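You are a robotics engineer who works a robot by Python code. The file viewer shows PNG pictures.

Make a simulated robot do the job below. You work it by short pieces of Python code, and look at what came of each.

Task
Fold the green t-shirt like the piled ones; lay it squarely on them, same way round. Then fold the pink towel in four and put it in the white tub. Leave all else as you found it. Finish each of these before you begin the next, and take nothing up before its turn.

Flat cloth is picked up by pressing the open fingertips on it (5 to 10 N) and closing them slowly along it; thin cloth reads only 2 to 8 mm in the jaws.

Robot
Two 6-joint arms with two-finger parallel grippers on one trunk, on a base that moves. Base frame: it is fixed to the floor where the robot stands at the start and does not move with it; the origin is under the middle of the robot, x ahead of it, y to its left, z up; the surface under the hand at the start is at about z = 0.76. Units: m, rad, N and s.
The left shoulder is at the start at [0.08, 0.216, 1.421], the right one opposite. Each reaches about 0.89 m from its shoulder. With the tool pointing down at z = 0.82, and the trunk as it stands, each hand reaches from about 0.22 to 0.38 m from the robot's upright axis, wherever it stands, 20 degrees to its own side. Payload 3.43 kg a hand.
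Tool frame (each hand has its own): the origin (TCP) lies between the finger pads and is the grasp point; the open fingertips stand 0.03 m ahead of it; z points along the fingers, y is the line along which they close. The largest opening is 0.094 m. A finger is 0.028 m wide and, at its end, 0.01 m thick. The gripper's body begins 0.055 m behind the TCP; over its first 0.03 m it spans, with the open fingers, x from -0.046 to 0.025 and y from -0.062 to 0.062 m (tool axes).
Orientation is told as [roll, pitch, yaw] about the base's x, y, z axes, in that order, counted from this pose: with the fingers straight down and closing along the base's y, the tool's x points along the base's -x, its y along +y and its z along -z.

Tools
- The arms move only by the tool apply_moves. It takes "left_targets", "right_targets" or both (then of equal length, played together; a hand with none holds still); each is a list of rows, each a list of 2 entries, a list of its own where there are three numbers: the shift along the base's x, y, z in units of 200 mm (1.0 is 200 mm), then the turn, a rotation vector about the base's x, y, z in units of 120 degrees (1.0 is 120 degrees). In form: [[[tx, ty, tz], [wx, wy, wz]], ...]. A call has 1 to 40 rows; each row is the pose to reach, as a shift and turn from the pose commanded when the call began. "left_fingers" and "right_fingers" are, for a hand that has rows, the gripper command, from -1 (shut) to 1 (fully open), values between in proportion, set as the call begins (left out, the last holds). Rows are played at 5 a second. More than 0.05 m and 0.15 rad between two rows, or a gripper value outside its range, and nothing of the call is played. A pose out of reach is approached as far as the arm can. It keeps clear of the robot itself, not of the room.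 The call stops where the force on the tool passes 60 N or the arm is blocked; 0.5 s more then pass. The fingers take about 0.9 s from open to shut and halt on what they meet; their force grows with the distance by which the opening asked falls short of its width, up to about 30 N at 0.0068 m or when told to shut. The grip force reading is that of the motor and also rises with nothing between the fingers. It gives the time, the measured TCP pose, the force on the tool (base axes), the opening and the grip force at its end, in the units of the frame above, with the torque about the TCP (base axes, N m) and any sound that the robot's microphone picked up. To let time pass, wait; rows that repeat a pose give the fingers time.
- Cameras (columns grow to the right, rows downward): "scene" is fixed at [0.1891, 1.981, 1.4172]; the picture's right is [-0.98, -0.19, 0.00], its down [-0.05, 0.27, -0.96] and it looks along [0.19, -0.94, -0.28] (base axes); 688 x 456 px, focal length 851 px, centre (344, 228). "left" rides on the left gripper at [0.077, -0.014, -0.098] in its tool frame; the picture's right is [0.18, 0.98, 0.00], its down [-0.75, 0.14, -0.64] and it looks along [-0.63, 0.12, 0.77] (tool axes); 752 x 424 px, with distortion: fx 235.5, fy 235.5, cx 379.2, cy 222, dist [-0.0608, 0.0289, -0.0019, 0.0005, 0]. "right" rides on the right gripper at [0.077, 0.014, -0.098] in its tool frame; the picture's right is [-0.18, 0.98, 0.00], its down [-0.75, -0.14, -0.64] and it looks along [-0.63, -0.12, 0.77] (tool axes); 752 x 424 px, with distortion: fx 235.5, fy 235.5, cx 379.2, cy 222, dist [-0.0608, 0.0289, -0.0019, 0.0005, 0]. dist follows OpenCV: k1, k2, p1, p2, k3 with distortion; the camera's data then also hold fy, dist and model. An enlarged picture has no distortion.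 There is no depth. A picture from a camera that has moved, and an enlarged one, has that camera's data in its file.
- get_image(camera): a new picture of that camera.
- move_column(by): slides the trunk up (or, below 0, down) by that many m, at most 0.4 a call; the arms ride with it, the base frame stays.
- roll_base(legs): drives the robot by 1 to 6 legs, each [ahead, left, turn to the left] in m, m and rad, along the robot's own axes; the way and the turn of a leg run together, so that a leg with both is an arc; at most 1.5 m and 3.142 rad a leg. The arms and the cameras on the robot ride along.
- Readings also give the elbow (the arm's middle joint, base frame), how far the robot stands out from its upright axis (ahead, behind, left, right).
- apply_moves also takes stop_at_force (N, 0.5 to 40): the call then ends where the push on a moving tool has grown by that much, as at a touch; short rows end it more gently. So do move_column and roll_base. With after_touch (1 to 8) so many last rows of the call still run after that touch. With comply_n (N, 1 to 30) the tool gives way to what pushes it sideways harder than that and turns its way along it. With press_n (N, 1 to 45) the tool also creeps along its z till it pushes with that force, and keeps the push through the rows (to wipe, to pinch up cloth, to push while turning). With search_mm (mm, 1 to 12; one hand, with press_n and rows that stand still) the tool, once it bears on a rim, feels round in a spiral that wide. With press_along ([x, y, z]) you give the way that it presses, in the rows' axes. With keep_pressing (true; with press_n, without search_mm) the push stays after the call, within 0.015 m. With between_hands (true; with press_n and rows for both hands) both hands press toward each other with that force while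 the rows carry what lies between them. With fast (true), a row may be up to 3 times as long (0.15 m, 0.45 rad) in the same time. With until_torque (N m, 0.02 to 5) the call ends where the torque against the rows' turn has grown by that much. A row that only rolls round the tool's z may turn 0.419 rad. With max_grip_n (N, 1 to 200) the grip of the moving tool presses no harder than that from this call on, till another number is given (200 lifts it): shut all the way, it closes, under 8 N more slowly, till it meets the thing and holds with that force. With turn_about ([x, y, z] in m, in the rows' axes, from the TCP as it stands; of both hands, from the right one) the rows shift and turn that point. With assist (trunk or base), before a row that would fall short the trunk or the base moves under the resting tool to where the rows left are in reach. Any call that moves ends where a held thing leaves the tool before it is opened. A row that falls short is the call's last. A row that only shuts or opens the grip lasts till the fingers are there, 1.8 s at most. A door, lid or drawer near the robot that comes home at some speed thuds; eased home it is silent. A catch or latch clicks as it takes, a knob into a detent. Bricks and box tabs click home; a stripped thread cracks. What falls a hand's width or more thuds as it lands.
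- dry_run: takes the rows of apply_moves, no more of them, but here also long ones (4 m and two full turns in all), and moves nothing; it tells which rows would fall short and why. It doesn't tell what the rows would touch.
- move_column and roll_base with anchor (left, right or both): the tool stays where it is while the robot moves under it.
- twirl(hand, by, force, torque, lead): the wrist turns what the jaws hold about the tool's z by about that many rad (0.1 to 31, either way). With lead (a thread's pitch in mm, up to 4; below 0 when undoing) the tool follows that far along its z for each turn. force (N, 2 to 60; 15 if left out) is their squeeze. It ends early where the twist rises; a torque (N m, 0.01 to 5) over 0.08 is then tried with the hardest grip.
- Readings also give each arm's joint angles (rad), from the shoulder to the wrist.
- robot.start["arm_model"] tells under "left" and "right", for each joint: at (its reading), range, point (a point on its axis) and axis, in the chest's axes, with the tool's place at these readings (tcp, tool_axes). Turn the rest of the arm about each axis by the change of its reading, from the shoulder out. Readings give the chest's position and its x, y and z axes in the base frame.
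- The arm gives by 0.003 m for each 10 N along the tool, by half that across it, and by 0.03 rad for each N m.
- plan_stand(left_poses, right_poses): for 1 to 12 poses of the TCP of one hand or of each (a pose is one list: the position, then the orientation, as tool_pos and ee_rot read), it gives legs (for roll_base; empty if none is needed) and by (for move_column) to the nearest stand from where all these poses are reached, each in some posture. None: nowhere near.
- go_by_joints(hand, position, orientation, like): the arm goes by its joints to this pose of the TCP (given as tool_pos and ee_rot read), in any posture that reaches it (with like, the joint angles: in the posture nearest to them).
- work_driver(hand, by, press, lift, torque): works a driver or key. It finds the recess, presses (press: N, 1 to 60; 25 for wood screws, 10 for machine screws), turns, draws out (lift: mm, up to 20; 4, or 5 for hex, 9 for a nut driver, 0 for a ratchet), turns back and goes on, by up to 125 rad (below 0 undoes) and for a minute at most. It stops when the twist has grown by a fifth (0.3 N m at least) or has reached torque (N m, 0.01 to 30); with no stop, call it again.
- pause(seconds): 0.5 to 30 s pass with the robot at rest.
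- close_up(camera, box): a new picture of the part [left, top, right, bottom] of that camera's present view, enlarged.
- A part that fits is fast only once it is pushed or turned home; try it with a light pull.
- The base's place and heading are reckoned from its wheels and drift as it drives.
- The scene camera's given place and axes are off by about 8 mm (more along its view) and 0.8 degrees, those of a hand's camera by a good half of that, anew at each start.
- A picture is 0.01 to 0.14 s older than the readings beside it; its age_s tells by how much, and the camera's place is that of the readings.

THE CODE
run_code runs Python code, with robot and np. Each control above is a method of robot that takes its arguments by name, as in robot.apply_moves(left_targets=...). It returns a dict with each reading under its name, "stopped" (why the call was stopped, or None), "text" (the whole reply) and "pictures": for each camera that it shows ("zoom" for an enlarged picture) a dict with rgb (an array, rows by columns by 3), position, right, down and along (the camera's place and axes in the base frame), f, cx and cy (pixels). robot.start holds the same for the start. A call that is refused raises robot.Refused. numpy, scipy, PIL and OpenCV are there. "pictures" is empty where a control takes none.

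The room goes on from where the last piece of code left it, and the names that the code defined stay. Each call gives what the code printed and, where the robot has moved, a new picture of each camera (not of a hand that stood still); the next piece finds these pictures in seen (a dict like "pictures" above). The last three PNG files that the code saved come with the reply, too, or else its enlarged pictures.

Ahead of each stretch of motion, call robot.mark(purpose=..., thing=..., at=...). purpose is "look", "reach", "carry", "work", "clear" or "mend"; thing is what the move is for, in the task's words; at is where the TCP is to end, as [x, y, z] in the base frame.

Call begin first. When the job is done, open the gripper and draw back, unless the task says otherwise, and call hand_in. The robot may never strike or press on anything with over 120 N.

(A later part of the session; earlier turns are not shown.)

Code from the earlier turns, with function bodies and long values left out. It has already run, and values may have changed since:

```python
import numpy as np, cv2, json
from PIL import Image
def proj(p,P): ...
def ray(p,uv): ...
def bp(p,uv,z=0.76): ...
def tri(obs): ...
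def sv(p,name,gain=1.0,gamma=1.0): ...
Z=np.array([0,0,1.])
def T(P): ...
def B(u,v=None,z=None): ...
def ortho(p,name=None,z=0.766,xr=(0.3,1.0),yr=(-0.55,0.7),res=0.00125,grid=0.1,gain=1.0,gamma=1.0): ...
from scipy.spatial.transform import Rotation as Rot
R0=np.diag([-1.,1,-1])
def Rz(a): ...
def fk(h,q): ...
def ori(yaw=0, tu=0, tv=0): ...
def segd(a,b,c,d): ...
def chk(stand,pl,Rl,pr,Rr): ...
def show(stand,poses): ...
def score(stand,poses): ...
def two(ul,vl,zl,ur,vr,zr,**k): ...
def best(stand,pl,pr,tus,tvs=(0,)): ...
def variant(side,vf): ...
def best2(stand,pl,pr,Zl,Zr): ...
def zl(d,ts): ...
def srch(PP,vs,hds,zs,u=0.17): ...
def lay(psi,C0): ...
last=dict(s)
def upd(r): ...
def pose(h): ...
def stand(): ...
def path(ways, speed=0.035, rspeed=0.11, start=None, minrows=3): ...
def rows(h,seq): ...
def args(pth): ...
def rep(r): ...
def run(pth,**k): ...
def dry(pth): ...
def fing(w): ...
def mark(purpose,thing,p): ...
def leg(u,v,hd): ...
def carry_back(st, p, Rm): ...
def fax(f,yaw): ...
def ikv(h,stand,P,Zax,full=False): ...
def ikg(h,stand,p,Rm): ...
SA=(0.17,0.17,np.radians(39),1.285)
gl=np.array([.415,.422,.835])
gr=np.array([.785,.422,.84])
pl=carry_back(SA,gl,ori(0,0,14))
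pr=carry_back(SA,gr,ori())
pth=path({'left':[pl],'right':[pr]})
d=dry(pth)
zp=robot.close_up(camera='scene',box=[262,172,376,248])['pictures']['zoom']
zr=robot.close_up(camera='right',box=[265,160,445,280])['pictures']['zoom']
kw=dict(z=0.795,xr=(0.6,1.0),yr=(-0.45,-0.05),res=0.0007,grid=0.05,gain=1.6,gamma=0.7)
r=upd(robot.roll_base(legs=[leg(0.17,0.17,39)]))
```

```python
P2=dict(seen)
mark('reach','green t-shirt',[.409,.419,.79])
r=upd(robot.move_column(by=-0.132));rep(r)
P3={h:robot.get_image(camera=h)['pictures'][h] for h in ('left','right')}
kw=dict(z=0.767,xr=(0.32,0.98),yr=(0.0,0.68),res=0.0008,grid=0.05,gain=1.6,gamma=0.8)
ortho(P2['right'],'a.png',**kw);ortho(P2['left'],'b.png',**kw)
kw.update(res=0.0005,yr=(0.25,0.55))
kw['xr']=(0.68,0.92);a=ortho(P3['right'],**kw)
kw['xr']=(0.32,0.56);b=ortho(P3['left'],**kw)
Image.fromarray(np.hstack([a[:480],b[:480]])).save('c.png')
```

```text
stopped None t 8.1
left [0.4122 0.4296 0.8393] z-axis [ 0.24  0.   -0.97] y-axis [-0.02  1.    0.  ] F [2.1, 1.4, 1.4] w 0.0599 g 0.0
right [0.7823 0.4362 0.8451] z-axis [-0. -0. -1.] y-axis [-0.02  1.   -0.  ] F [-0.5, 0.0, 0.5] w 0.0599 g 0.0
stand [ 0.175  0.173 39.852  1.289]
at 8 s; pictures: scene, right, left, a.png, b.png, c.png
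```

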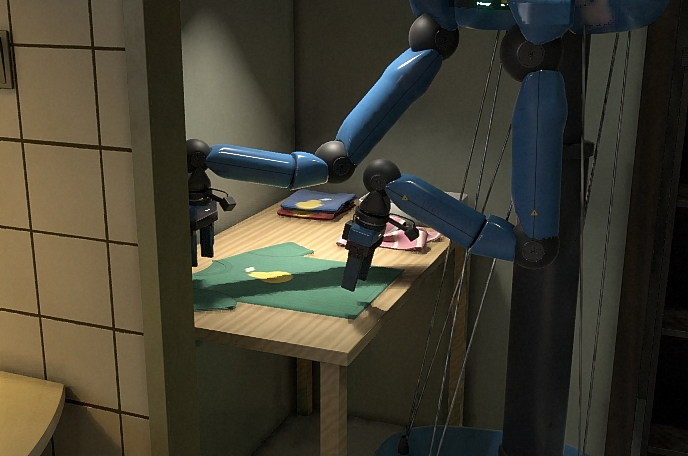

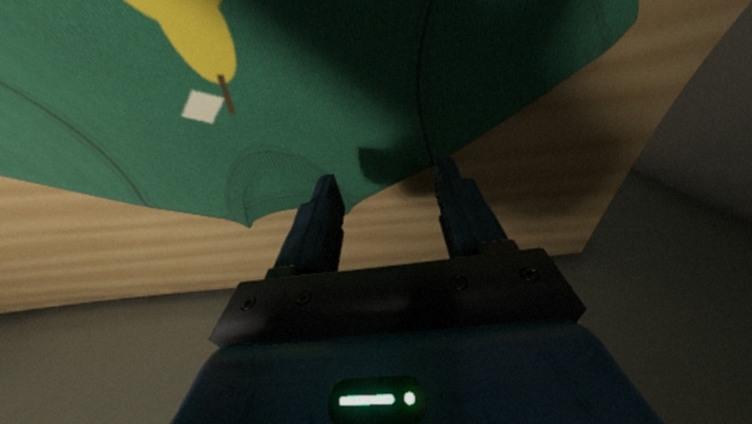

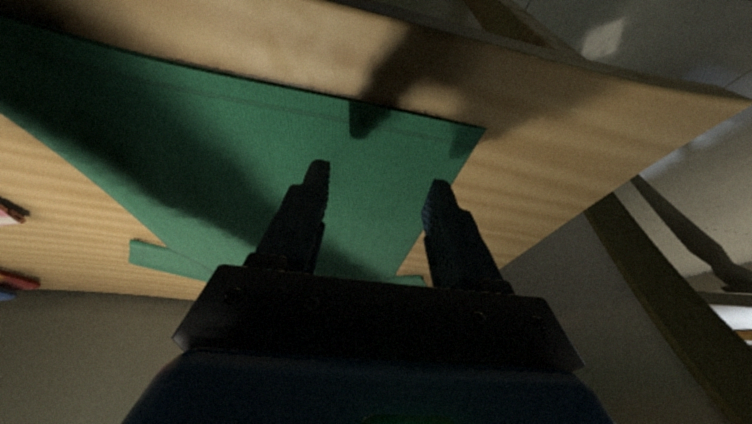

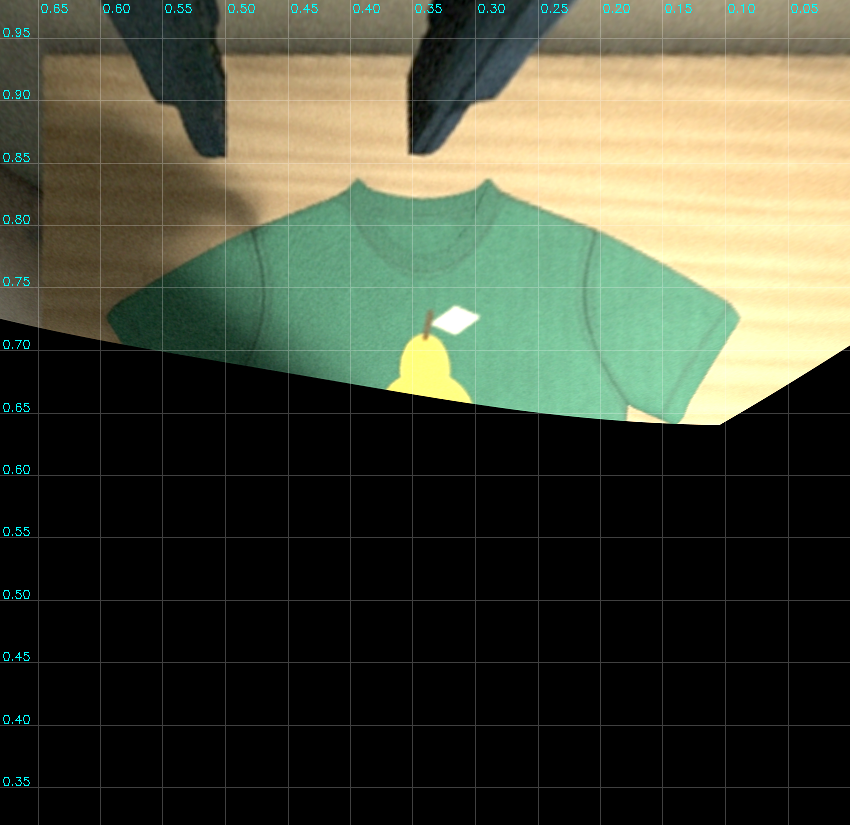

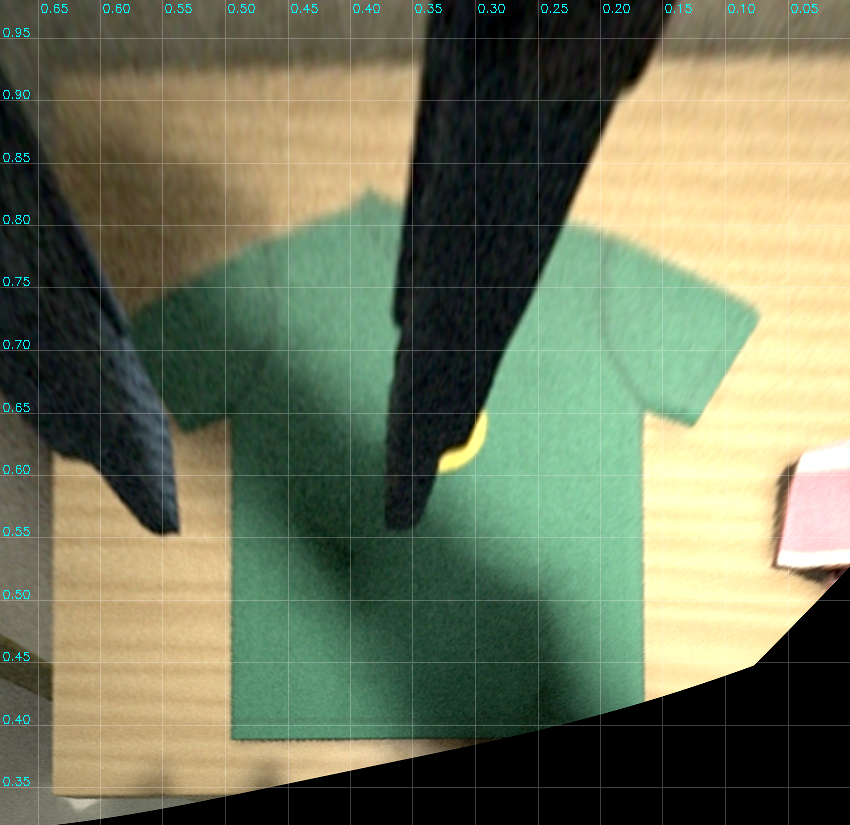

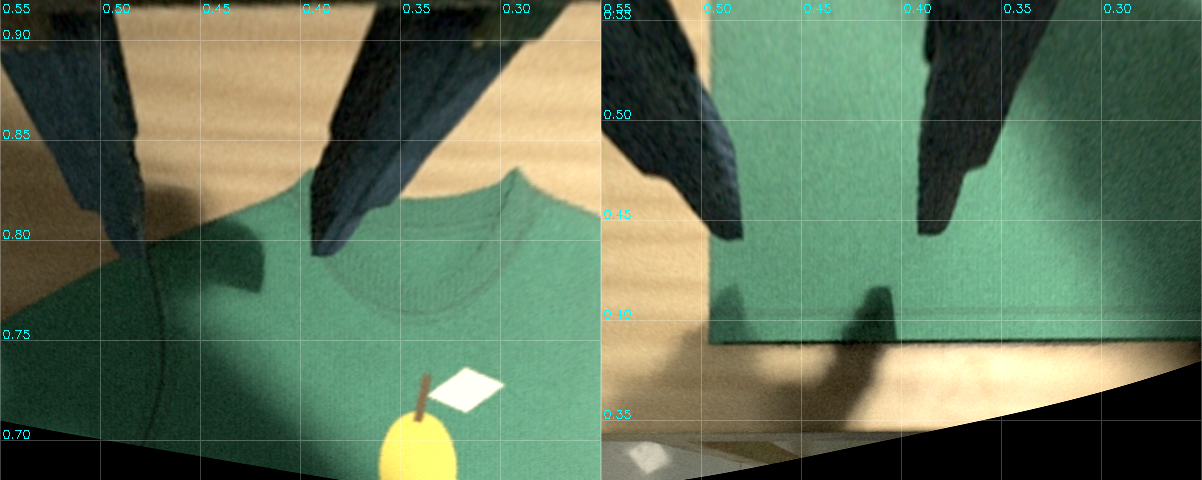

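```python
mark('reach','green t-shirt',[.405,.423,.79])
pth=path({'left':[([.406,.424,.812],ori(0,0,2)),([.405,.423,.799],ori())],'right':[([.786,.431,.815],ori()),([.786,.430,.799],ori())]},speed=0.015,rspeed=0.08)
d=dry(pth)
if 'every row' in d['text']:
    r=run(pth)
    still=lambda n:[[[0,0,0],[0,0,0]]]*n
    r=upd(robot.apply_moves(left_targets=still(6),right_targets=still(6),press_n=7));rep(r)
```

```text
every row is in reach
stopped None t 9.6
left [0.4047 0.4233 0.7985] z-axis [ 0.  0. -1.] y-axis [-0.  1.  0.] F [0.5, 1.8, 1.9] w 0.0599 g 0.1
right [0.7862 0.4303 0.7983] z-axis [-0. -0. -1.] y-axis [ 0.  1. -0.] F [-0.6, 0.0, 0.7] w 0.0599 g 0.1
stand [ 0.175  0.173 39.852  1.289]
["left joints allow a turn about the tool's z of: [2.793, -2.967]", "right joints allow a turn about the tool's z of: [2.269, -3.665]"]
stopped None t 11.1
left [0.4044 0.4232 0.7933] z-axis [ 0.  0. -1.] y-axis [-0.  1.  0.] F [-0.1, 0.8, 2.9] w 0.0599 g 0.1
right [0.7863 0.4304 0.7924] z-axis [-0. -0. -1.] y-axis [ 0.  1. -0.] F [-1.1, -1.0, 6.6] w 0.0599 g 0.0
stand [ 0.175  0.173 39.852  1.289]
['left_mean force: [0.89, 1.19, 2.39]', 'right_mean force: [-0.7, -0.51, 4.13]', "left joints allow a turn about the tool's z of: [2.793, -2.967]", "right joints allow a turn about the tool's z of: [2.269, -3.665]"]
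at 11 s; pictures: scene, right, left
```

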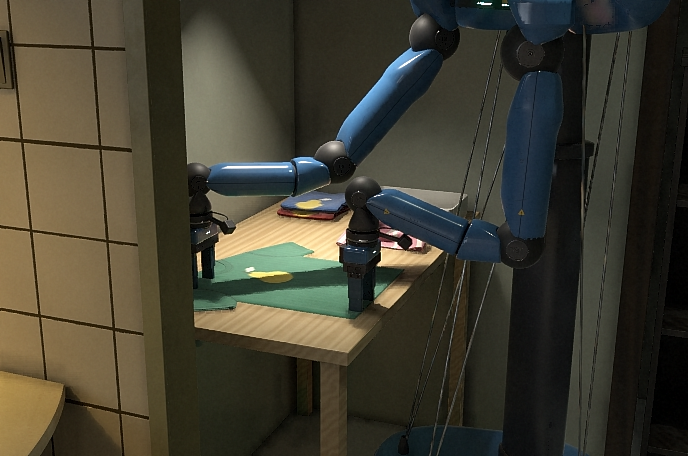

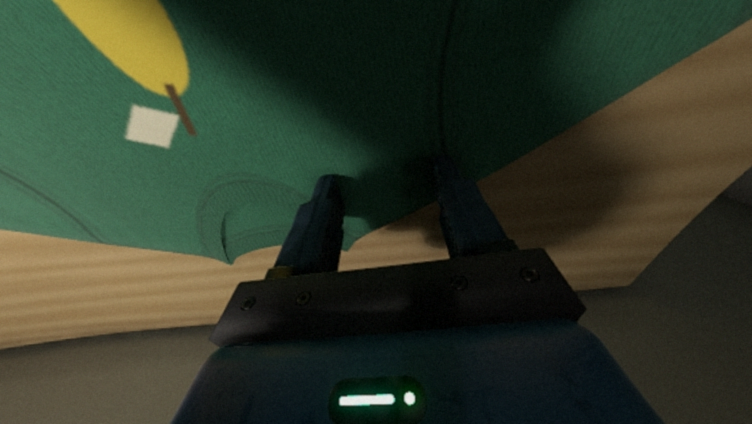

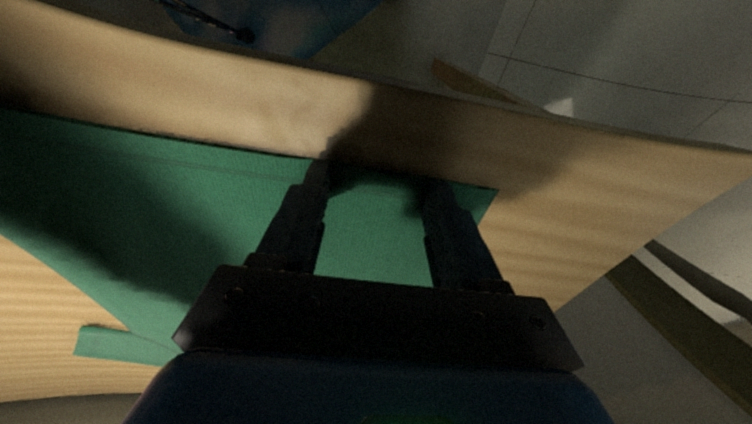

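```python
mark('reach','green t-shirt',[.405,.423,.79])
r=upd(robot.apply_moves(left_targets=still(5),press_n=8.5));rep(r)
if last['left_force'][2]>6:
    r=upd(robot.apply_moves(left_targets=still(10),right_targets=still(10),press_n=7.5,left_fingers=-1,right_fingers=-1,max_grip_n=7));rep(r)
```

```text
stopped None t 12.3
left [0.4043 0.4231 0.7923] z-axis [ 0.  0. -1.] y-axis [-0.  1.  0.] F [0.4, 2.0, 8.5] w 0.0599 g 0.1
right [0.7863 0.4304 0.7924] z-axis [-0. -0. -1.] y-axis [ 0.  1. -0.] F [-0.6, -0.8, 6.3] w 0.0599 g 0.0
stand [ 0.175  0.173 39.852  1.289]
['left_mean force: [0.42, 1.65, 6.42]', 'right_mean force: [-0.78, -0.94, 6.33]', "left joints allow a turn about the tool's z of: [2.793, -2.967]"]
stopped None t 18.9
left [0.4053 0.423  0.7924] z-axis [ 0.  0. -1.] y-axis [-0.  1.  0.] F [1.4, 0.9, 7.5] w 0.0056 g 7.7
right [0.7864 0.4307 0.7924] z-axis [-0.    0.01 -1.  ] y-axis [0. 1. 0.] F [-2.0, 0.6, 7.8] w 0.0059 g 7.7
stand [ 0.175  0.173 39.852  1.289]
['left_mean force: [1.44, 0.93, 7.63]', 'right_mean force: [-1.89, 0.37, 7.63]', "left joints allow a turn about the tool's z of: [2.793, -2.967]", "right joints allow a turn about the tool's z of: [2.269, -3.665]"]
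at 19 s; pictures: scene, right, left
```

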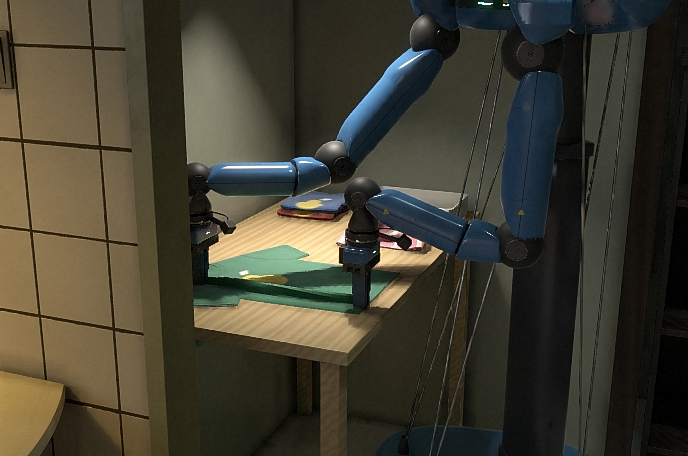

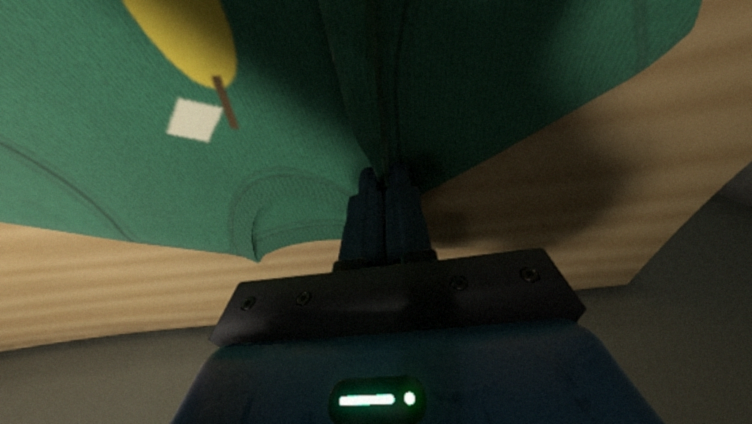

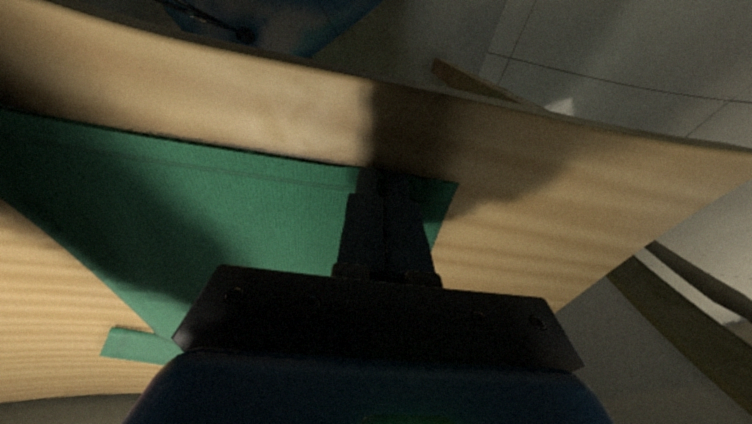

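```python
def zoom(cam,box,name=None,gain=1.8,gamma=0.65):
    p=robot.close_up(camera=cam,box=box)['pictures']['zoom']
    if name: sv(p,name,gain,gamma)
    return p
zoom('left',[300,120,480,230],'a.png',3,0.6);zoom('scene',[185,225,415,335],'b.png');zoom('right',[300,110,480,230],'c.png',3,0.6)
```

```text
at 19 s; pictures: a.png, b.png, c.png
```

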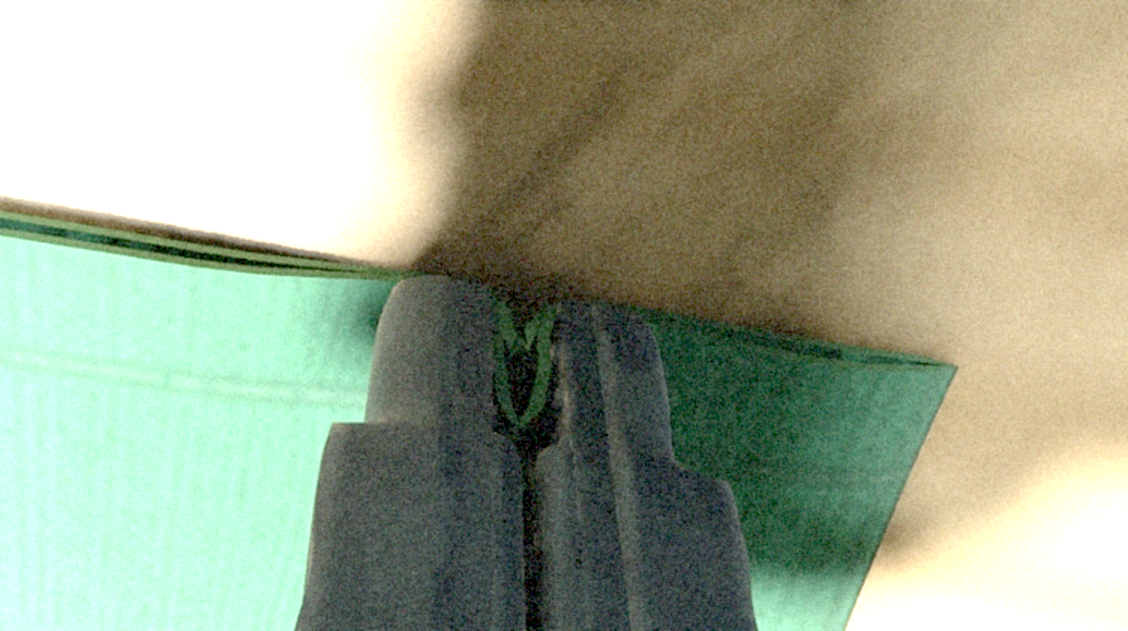

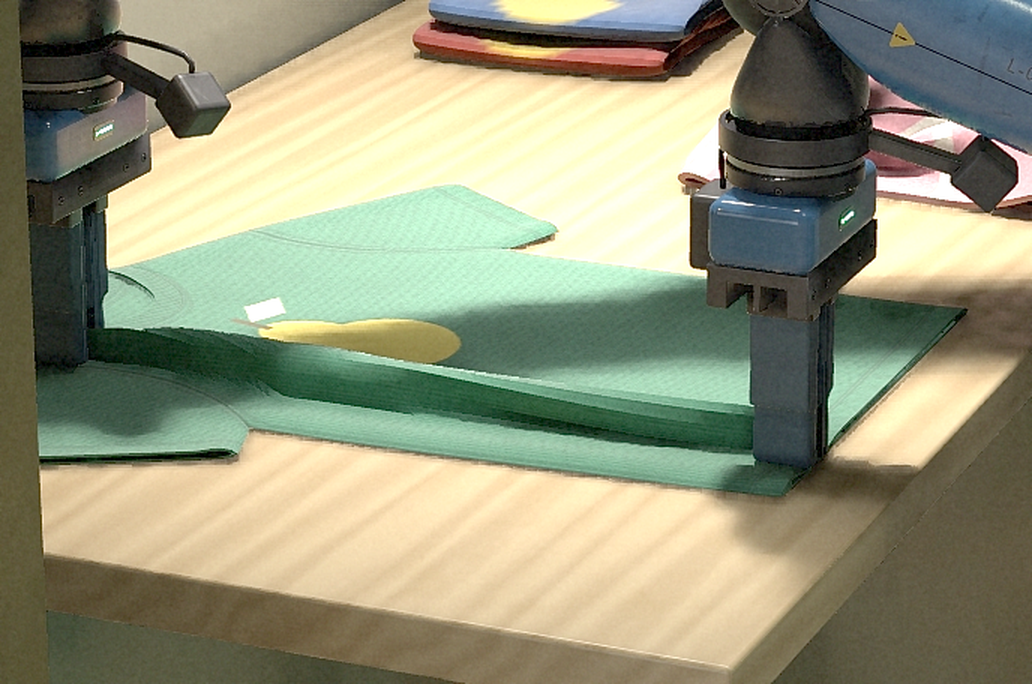

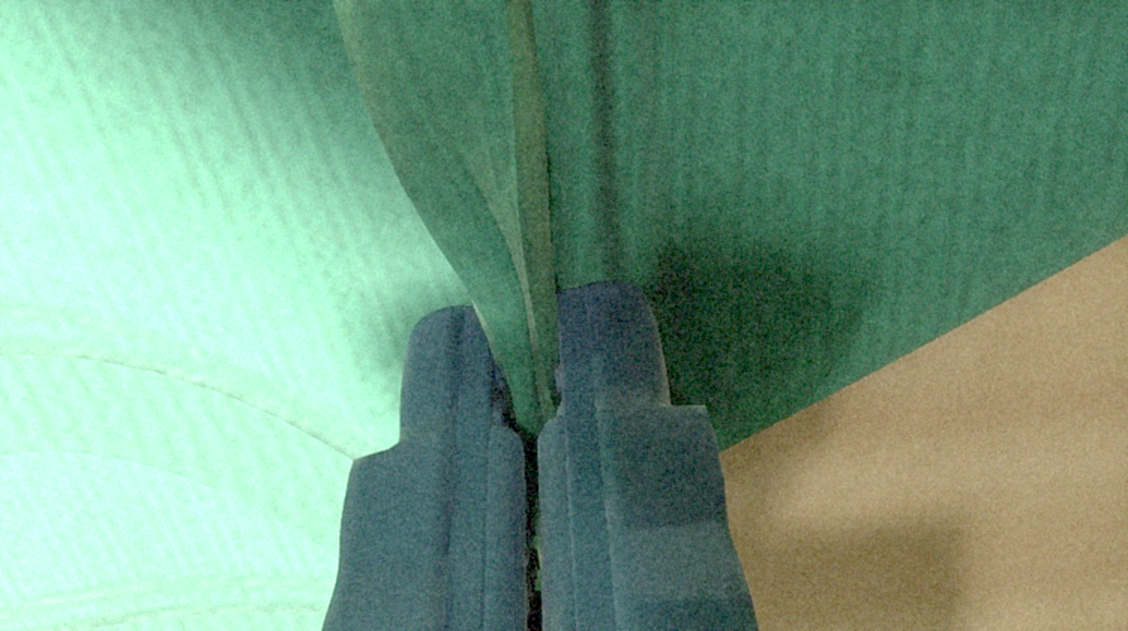

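```python
def frame(psi):
    p=np.radians(psi);return np.array([np.cos(p),np.sin(p),0]),np.array([-np.sin(p),np.cos(p),0])
def oriA(psi,tilt,yaw=0):
    # yaw psi(+yaw), then lean so that fingers point toward n by tilt
    a,n=frame(psi);return Rot.from_rotvec(a*np.radians(tilt)).as_matrix()@Rz(np.radians(psi+yaw))@R0
HS=0.191
def pair(c,psi,z,tilt,hs=None):
    a,n=frame(psi);c=np.array([c[0],c[1],z]);hs=hs or HS
    return (c-hs*a,oriA(psi,tilt,-1.2)),(c+hs*a,oriA(psi,tilt,-1.2))
def ways(L): return {'left':[x[0] for x in L],'right':[x[1] for x in L]}
PSI=-31;a_,n_=frame(PSI);C0=np.array([.372,.335,0])
PP=lambda x,y:(C0+x*a_+y*n_)[:2]
W=[pair((.597,.425),1,.825,10),pair((.61,.42),-5,.92,35),pair((.66,.45),-20,1.04,52),pair(PP(.207,.305),PSI,1.115,58)]
pth=path(ways(W),speed=0.03,rspeed=0.1);print(len(pth['left']),W[-1][0][0],W[-1][1][0])
d=dry(pth)
W2=[pair(PP(.207,.17),PSI,.955,50),pair(PP(.207,.04),PSI,.80,38)]
d2=dry(ways(W+W2))
if 'every row' in d['text']:
    mark('work','green t-shirt',W[-1][1][0])
    r=run(pth,left_fingers=-1,right_fingers=-1,max_grip_n=25)
```

```text
18 [0.5428 0.5882 1.115 ] [0.8702 0.3915 1.115 ]
left hand would fall short: row 4, 5, 6, 7, 8, 9, 10, 11, 12, 13, 14, 15 (row 4: joint 5 at its end (1 is at the shoulder); short by 0.016 m and 0.07 rad; another posture of the arm reaches the last pose; with assist the robot looks for a place from which the rows are in reach)
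left hand would fall short: row 2, 3, 4, 6 (row 2: joint 5 at its end (1 is at the shoulder); short by 0.091 m and 0.419 rad; no clear posture reaches the last pose from here; it does with the base -0.1 m ahead and 0.0 to the left; it does with the tool turned by [-0.192, 0.175, 0.0] rad about the base axes; with assist the robot looks for a place from which the rows are in reach)
at 19 s; pictures: scene
```

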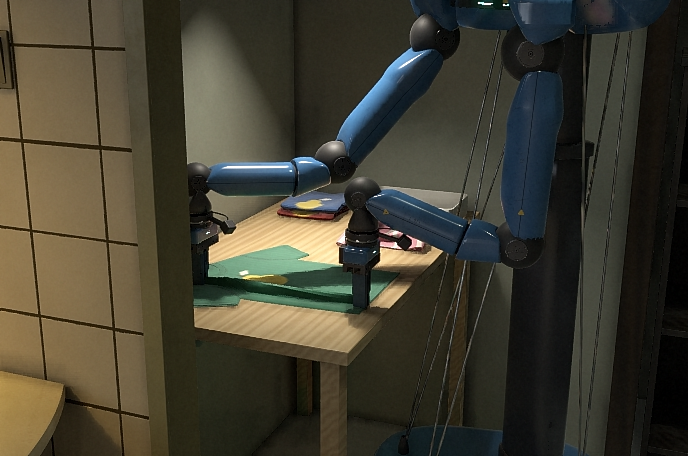

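```python
def marg(pth,st=None):
    st=st or stand();o=[]
    for (pl_,Rl),(pr_,Rr) in zip(pth['left'],pth['right']):
        a,b,cl=chk(st,pl_,Rl,pr_,Rr);o.append([a['reach'],a['wp'],b['reach'],b['wp'],cl])
    o=np.array(o);print('min L reach %.3f wp %.2f | R reach %.3f wp %.2f | clear %.3f'%tuple(o.min(0)),'at',o.argmin(0),'of',len(o));return o
print(marg(pth)[:,1].round(2))
W=[pair((.60,.44),0,.815,14),pair((.62,.46),-10,.87,38),pair((.66,.48),-22,.99,58),pair(PP(.207,.305),PSI,1.115,66)]
pth=path(ways(W),speed=0.03,rspeed=0.1);print(marg(pth)[:,1].round(2));d=dry(pth)
st=stand()
for t in (38,30,22,15):
    e=pair(PP(.207,.04),PSI,.80,t)
    show(st,{'lay%d'%t:(*e[0],*e[1])})
    d=dry(path(ways([e])))
```

```text
min L reach 0.266 wp -0.15 | R reach 0.067 wp 0.32 | clear 0.216 at [0 7 0 4 7] of 18
[ 0.06  0.03 -0.01 -0.06 -0.1  -0.12 -0.14 -0.15 -0.12 -0.07 -0.01  0.05
  0.09  0.13  0.17  0.2   0.22  0.24]
min L reach 0.262 wp 0.05 | R reach 0.063 wp 0.37 | clear 0.239 at [0 4 0 0 3] of 20
[0.08 0.07 0.06 0.05 0.05 0.06 0.09 0.12 0.15 0.2  0.24 0.29 0.34 0.37
 0.39 0.4  0.41 0.42 0.41 0.4 ]
every row is in reach
lay38    reach 0.254 wp 0.28 yaw 0.66 r 0.28 ez 0.93 | reach 0.243 wp 0.56 yaw 1.16 r 0.29 ez 0.93 clear 0.195
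left hand would fall short: row 9, 10 (row 9: the arm would meet the robot's body; short by 0.008 m and 0.122 rad; no clear posture reaches the last pose from here; it does with the base -0.1 m ahead and 0.0 to the left; it does with the tool turned by [-0.192, 0.175, 0.0] rad about the base axes; with assist the robot looks for a place from which the rows are in reach)
lay30    reach 0.264 wp 0.25 yaw 0.75 r 0.28 ez 0.93 | reach 0.246 wp 0.47 yaw 1.23 r 0.31 ez 0.92 clear 0.216
left hand would fall short: row 9 (row 9: the arm would meet the robot's body; short by 0.004 m and 0.052 rad; no clear posture reaches the last pose from here; it does with the base -0.1 m ahead and 0.0 to the left; it does with the tool turned by [-0.192, 0.175, 0.0] rad about the base axes; with assist the robot looks for a place from which the rows are in reach)
lay22    reach 0.271 wp 0.22 yaw 0.84 r 0.28 ez 0.93 | reach 0.244 wp 0.36 yaw 1.30 r 0.32 ez 0.93 clear 0.237
every row is in reach
lay15    reach 0.273 wp 0.17 yaw 0.92 r 0.29 ez 0.93 | reach 0.238 wp 0.27 yaw 1.35 r 0.34 ez 0.93 clear 0.254
every row is in reach
at 19 s; pictures: scene
```

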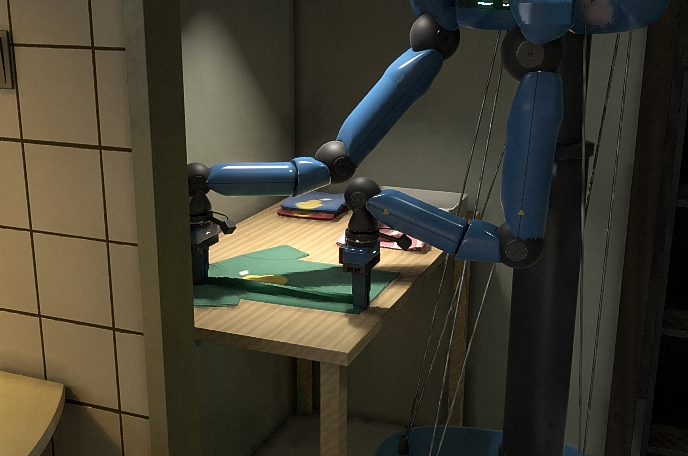

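```python
mark('work','green t-shirt',W[-1][1][0])
r=run(pth,left_fingers=-1,right_fingers=-1,max_grip_n=25)
zoom('scene',[170,60,470,340],'a.png')
```

```text
stopped None t 23.5
left [0.5426 0.5882 1.112 ] z-axis [ 0.47  0.78 -0.41] y-axis [0.23 0.34 0.91] F [1.2, 0.0, 0.4] w 0.0045 g 30.5
right [0.8697 0.3913 1.1107] z-axis [ 0.47  0.78 -0.41] y-axis [0.23 0.34 0.91] F [1.7, 0.0, -1.2] w 0.0048 g 29.7
stand [ 0.175  0.173 39.852  1.289]
["left joints allow a turn about the tool's z of: [1.745, -4.014]", "right joints allow a turn about the tool's z of: [1.745, -4.189]"]
at 24 s; pictures: scene, right, left, a.png
```

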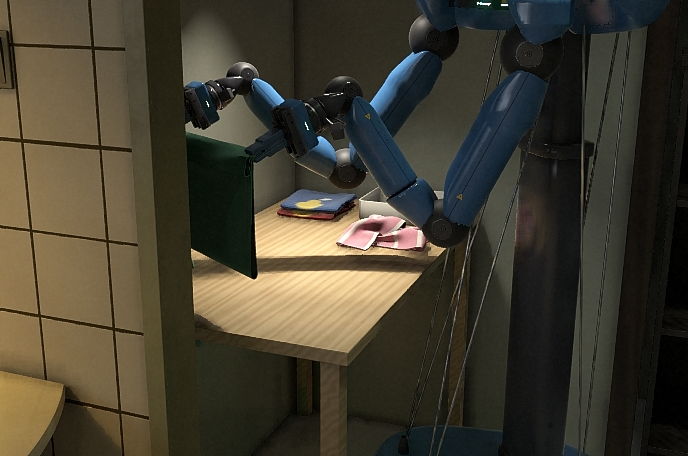

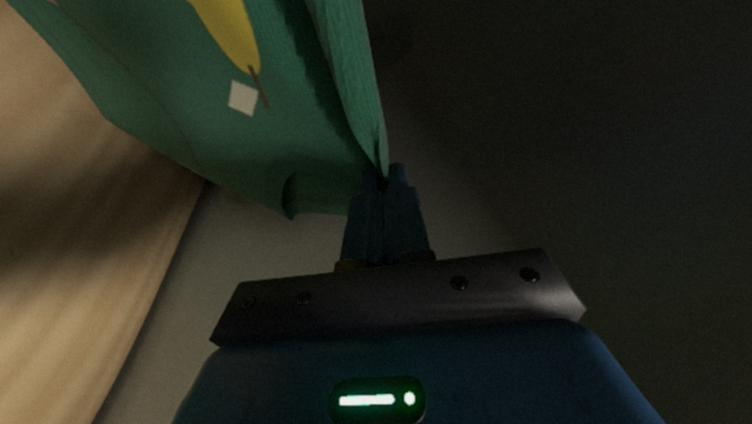

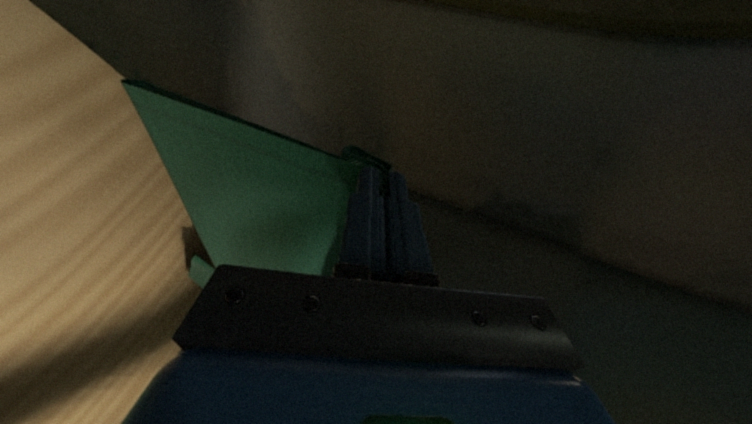

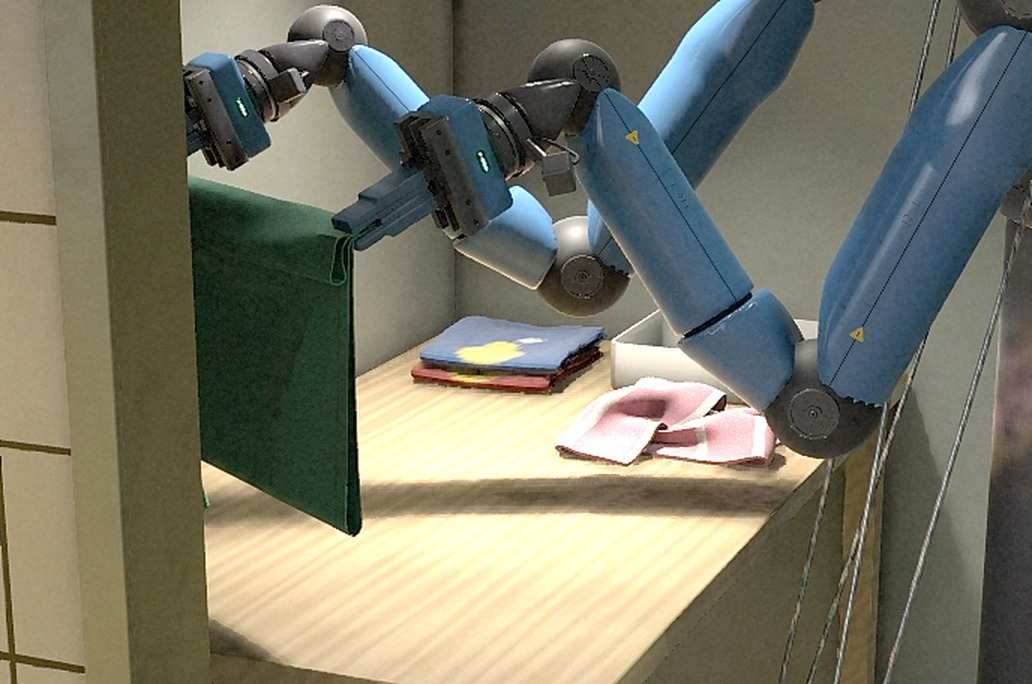

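```python
zoom('left',[130,190,290,320],'a.png',2,0.6);zoom('right',[0,0,300,220],'b.png',2,0.6)
pL=robot.get_image(camera='left')['pictures']['left'];pR=robot.get_image(camera='right')['pictures']['right']
print(T(bp(pL,(184,228),0.762)),T(bp(pL,(192,257),0.762)))
```

```text
[0.7666 0.5154 0.762 ] [0.8177 0.4737 0.762 ]
at 25 s; pictures: a.png, b.png
```

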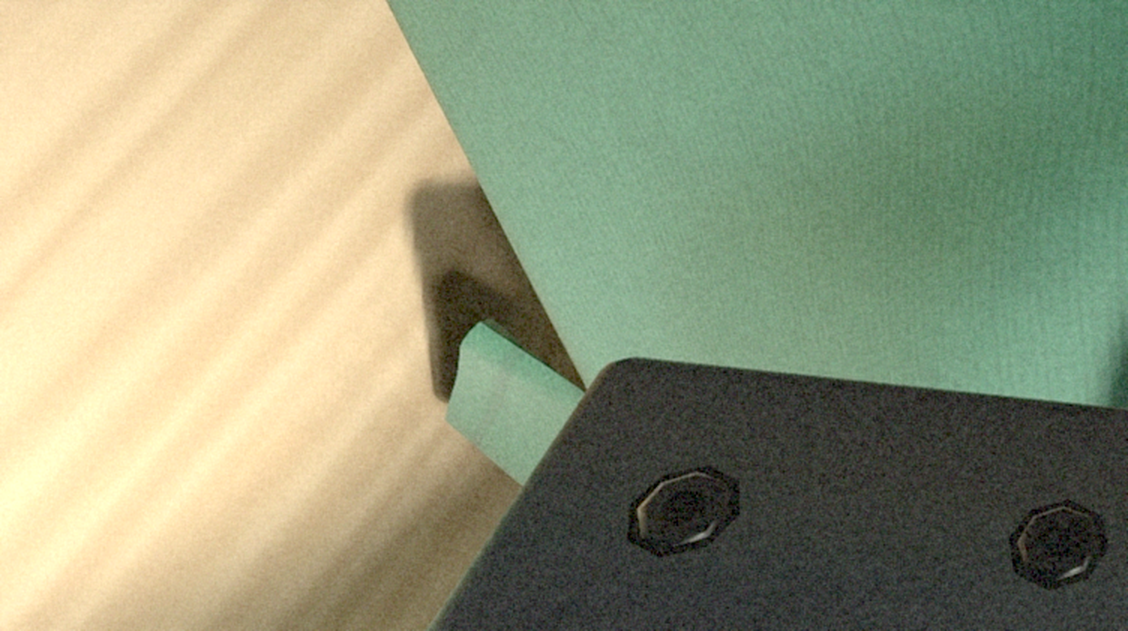

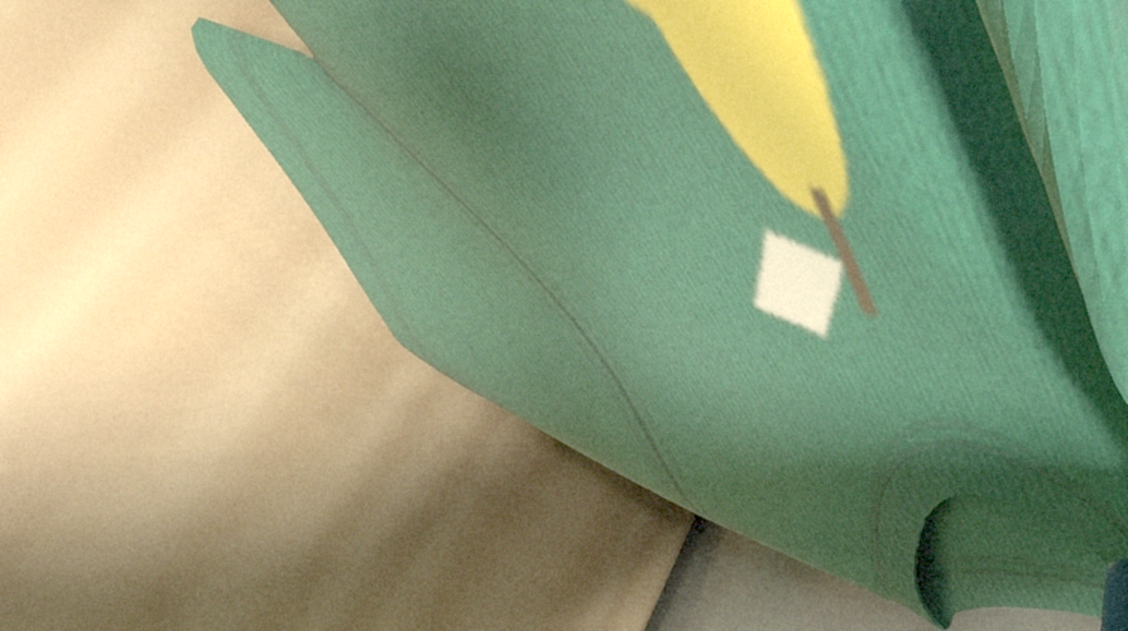

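```python
A_=zoom('left',[130,190,290,320]);B_=zoom('right',[0,0,300,220])
X,e=tri([(A_,(447/1.5,420/1.5)),(B_,(402/1.5,343/1.5))]);print('tip',T(X),e,(T(X)-C0)@a_,(T(X)-C0)@n_)
X,e=tri([(A_,(475/1.5,325/1.5)),(B_,(195/1.5,22/1.5))]);print('low',T(X),e,(T(X)-C0)@a_,(T(X)-C0)@n_)
X,e=tri([(pL,(122,80)),(robot.get_image(camera='scene')['pictures']['scene'],(256,279))]);print('hem',T(X),e,(T(X)-C0)@a_,(T(X)-C0)@n_)
```

```text
tip [0.8279 0.4446 0.7734] [array([12.3, -6.1]), array([-12.7,   4. ])] 0.33437119291315254 0.3287245502603568
low [0.76   0.4891 0.8225] [array([12.8, -5.5]), array([-17.8,   2.2])] 0.25319904056591996 0.3319663338667554
hem [0.5499 0.6144 0.87  ] [array([13.3,  6.9]), array([3.4, 1.6])] 0.008573400891189133 0.33110122763452327
at 25 s; pictures: 056_zoom.png, 057_zoom.png
```

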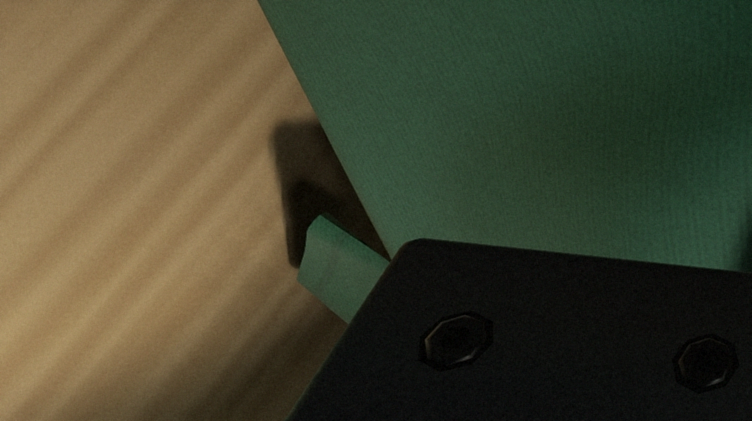

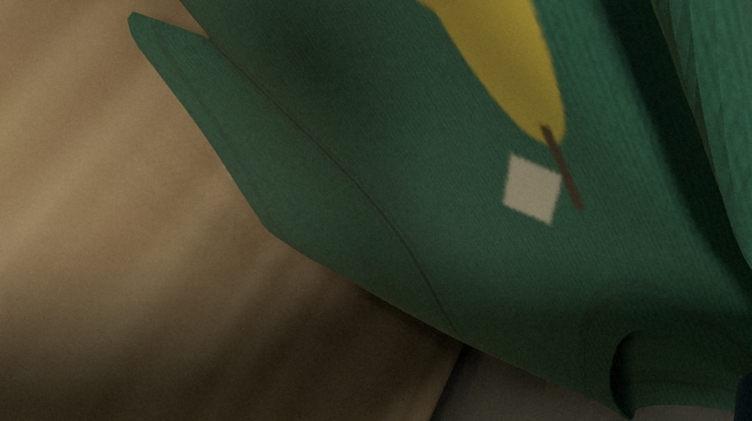

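```python
def tip(x,y,z,tilt,yaw=-1.2):
    Rm=oriA(PSI,tilt,yaw);return (C0+x*a_+y*n_+z*Z-0.03*Rm[:,2],Rm)
def tp(x,y,z,tl,tr): return tip(x-HS,y,z,tl),tip(x+HS,y,z,tr)
Wa=[tp(.192,.375,1.105,64,64)]
Wb=[tp(.196,.33,1.078,60,60),tp(.203,.25,1.0,54,54),tp(.207,.16,.905,43,46),tp(.209,.08,.818,29,38),tp(.21,.03,.774,21,35)]
pa=path(ways(Wa),speed=0.02);pb=path(ways(Wb),speed=0.025,start={'left':Wa[0][0],'right':Wa[0][1]})
pth={h:pa[h]+pb[h] for h in pa};print(len(pth['left']),Wa[0][0][0],Wa[0][1][0]);marg(pth);d=dry(pth)
if 'every row' in d['text']:
    mark('work','green t-shirt',Wb[-1][1][0])
    r=run(pth)
    zoom('scene',[170,160,470,360],'a.png')
```

```text
25 [0.5521 0.6328 1.1182] [0.8795 0.4361 1.1182]
min L reach 0.273 wp 0.16 | R reach 0.211 wp 0.47 | clear 0.219 at [24 19  2 16 24] of 25
left hand would fall short: row 23, 24, 25 (row 23: the arm would meet the robot's body; short by 0.003 m and 0.0 rad; no clear posture reaches the last pose from here; it does with the base -0.1 m ahead and 0.0 to the left; it does with the tool turned by [-0.192, 0.175, 0.0] rad about the base axes; with assist the robot looks for a place from which the rows are in reach)
at 25 s; pictures: scene
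```

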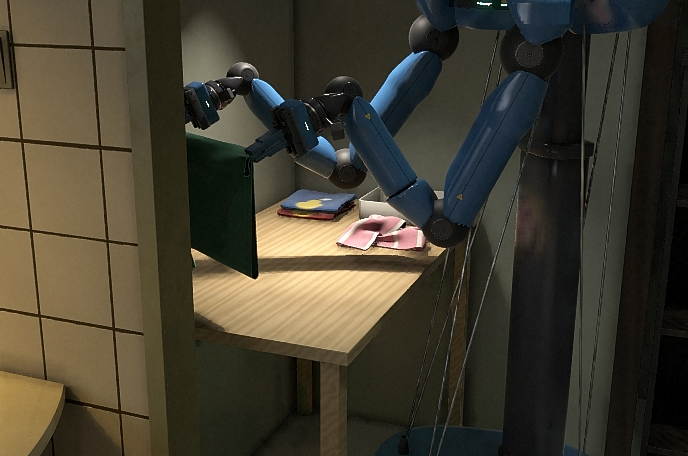

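```python
for tl,xe,ye in ((15,.21,.03),(10,.21,.03),(15,.22,.035),(20,.225,.04)):
    Wb=[tp(.196,.33,1.078,60,60),tp(.203,.25,1.0,54,54),tp(.207,.16,.905,41,46),tp(xe-.002,ye+.05,.818,tl+9,38),tp(xe,ye,.774,tl,35)]
    pb=path(ways(Wb),speed=0.025,start={'left':Wa[0][0],'right':Wa[0][1]})
    pth={h:pa[h]+pb[h] for h in pa};print(tl,xe,ye);marg(pth);d=robot.dry_run(**args(pth));print(d['text'][:120])
    if 'every row' in d['text']: break
```

```text
15 0.21 0.03
min L reach 0.276 wp 0.12 | R reach 0.211 wp 0.47 | clear 0.240 at [24 19  2 16 24] of 25
every row is in reach
at 25 s; pictures: scene
```

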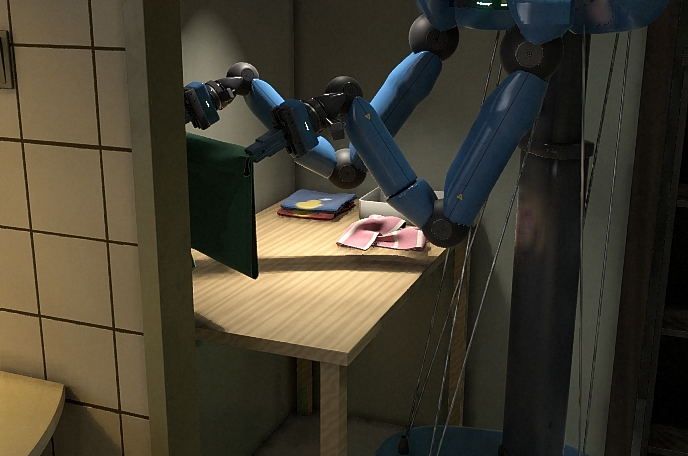

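```python
mark('work','green t-shirt',Wb[-1][1][0])
r=run(pth)
zoom('scene',[170,160,470,360],'a.png')
```

```text
stopped None t 30.3
left [0.3995 0.3439 0.8033] z-axis [ 0.13  0.23 -0.97] y-axis [0.51 0.82 0.26] F [1.7, 1.1, 1.0] w 0.0042 g 30.0
right [0.7223 0.1393 0.7985] z-axis [ 0.3   0.49 -0.82] y-axis [0.44 0.69 0.57] F [0.8, -0.1, -0.9] w 0.0048 g 30.8
stand [ 0.175  0.173 39.852  1.289]
["left joints allow a turn about the tool's z of: [2.618, -3.316]", "right joints allow a turn about the tool's z of: [2.443, -3.491]"]
at 30 s; pictures: scene, right, left, a.png
```

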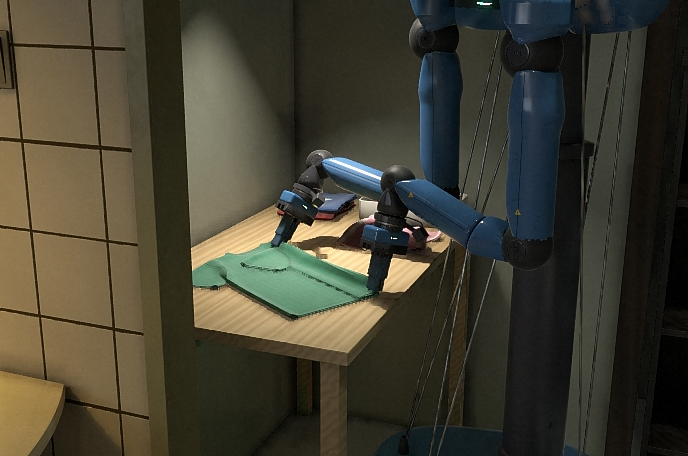

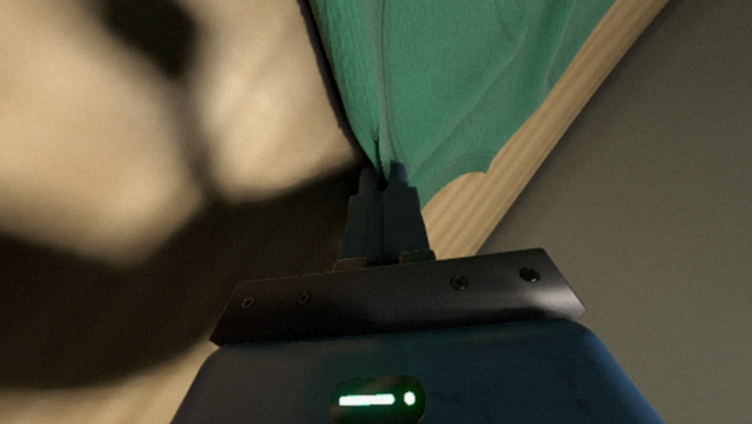

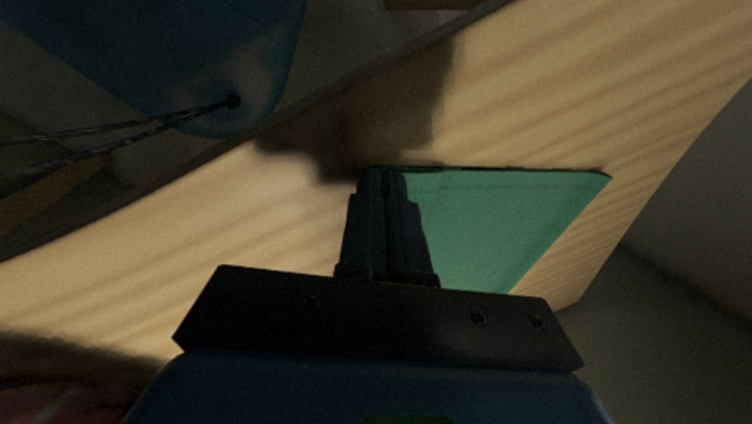

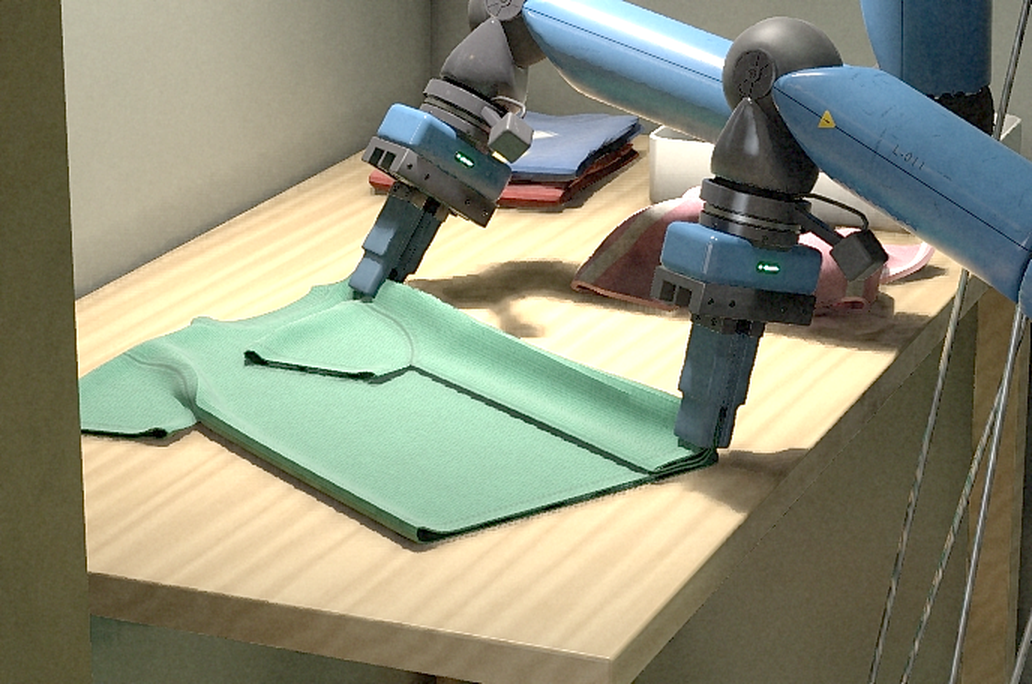

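```python
def orthoA(p,name=None,psi=None,C=None,z=0.767,xr=(-0.05,0.5),yr=(-0.08,0.42),res=0.0007,grid=0.05,gain=1.4,gamma=0.8):
    a,n=frame(PSI if psi is None else psi);C=C0 if C is None else np.asarray(C,float)
    xs=np.arange(xr[1],xr[0],-res); ys=np.arange(yr[1],yr[0],-res)
    X,Y=np.meshgrid(xs,ys,indexing='ij')
    uv=proj(p,B(C+X[...,None]*a+Y[...,None]*n+z*Z))
    uv=np.nan_to_num(uv,nan=-10).astype(np.float32)
    im=cv2.remap(np.ascontiguousarray(p['rgb']),uv[...,0],uv[...,1],cv2.INTER_CUBIC)
    im=(np.clip(im.astype(float)*gain/255,0,1)**gamma*255).astype(np.uint8)
    ov=im.copy()
    gx=np.arange(np.ceil(xr[0]/grid)*grid,xr[1],grid);gy=np.arange(np.ceil(yr[0]/grid)*grid,yr[1],grid)
    for x in gx: r=int(round((xr[1]-x)/res)); cv2.line(ov,(0,r),(im.shape[1],r),(255,255,255),1)
    for y in gy: c=int(round((yr[1]-y)/res)); cv2.line(ov,(c,0),(c,im.shape[0]),(255,255,255),1)
    im=cv2.addWeighted(im,0.75,ov,0.25,0)
    for x in gx: cv2.putText(im,'%.2f'%x,(2,int(round((xr[1]-x)/res))-2),0,0.4,(0,0,255),1)
    for y in gy: cv2.putText(im,'%.2f'%y,(int(round((yr[1]-y)/res))+2,12),0,0.4,(0,0,255),1)
    if name: Image.fromarray(im).save(name)
    return im
zs=zoom('scene',[180,215,400,345]);orthoA(zs,'a.png')
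```

```text
at 30 s; pictures: a.png
```

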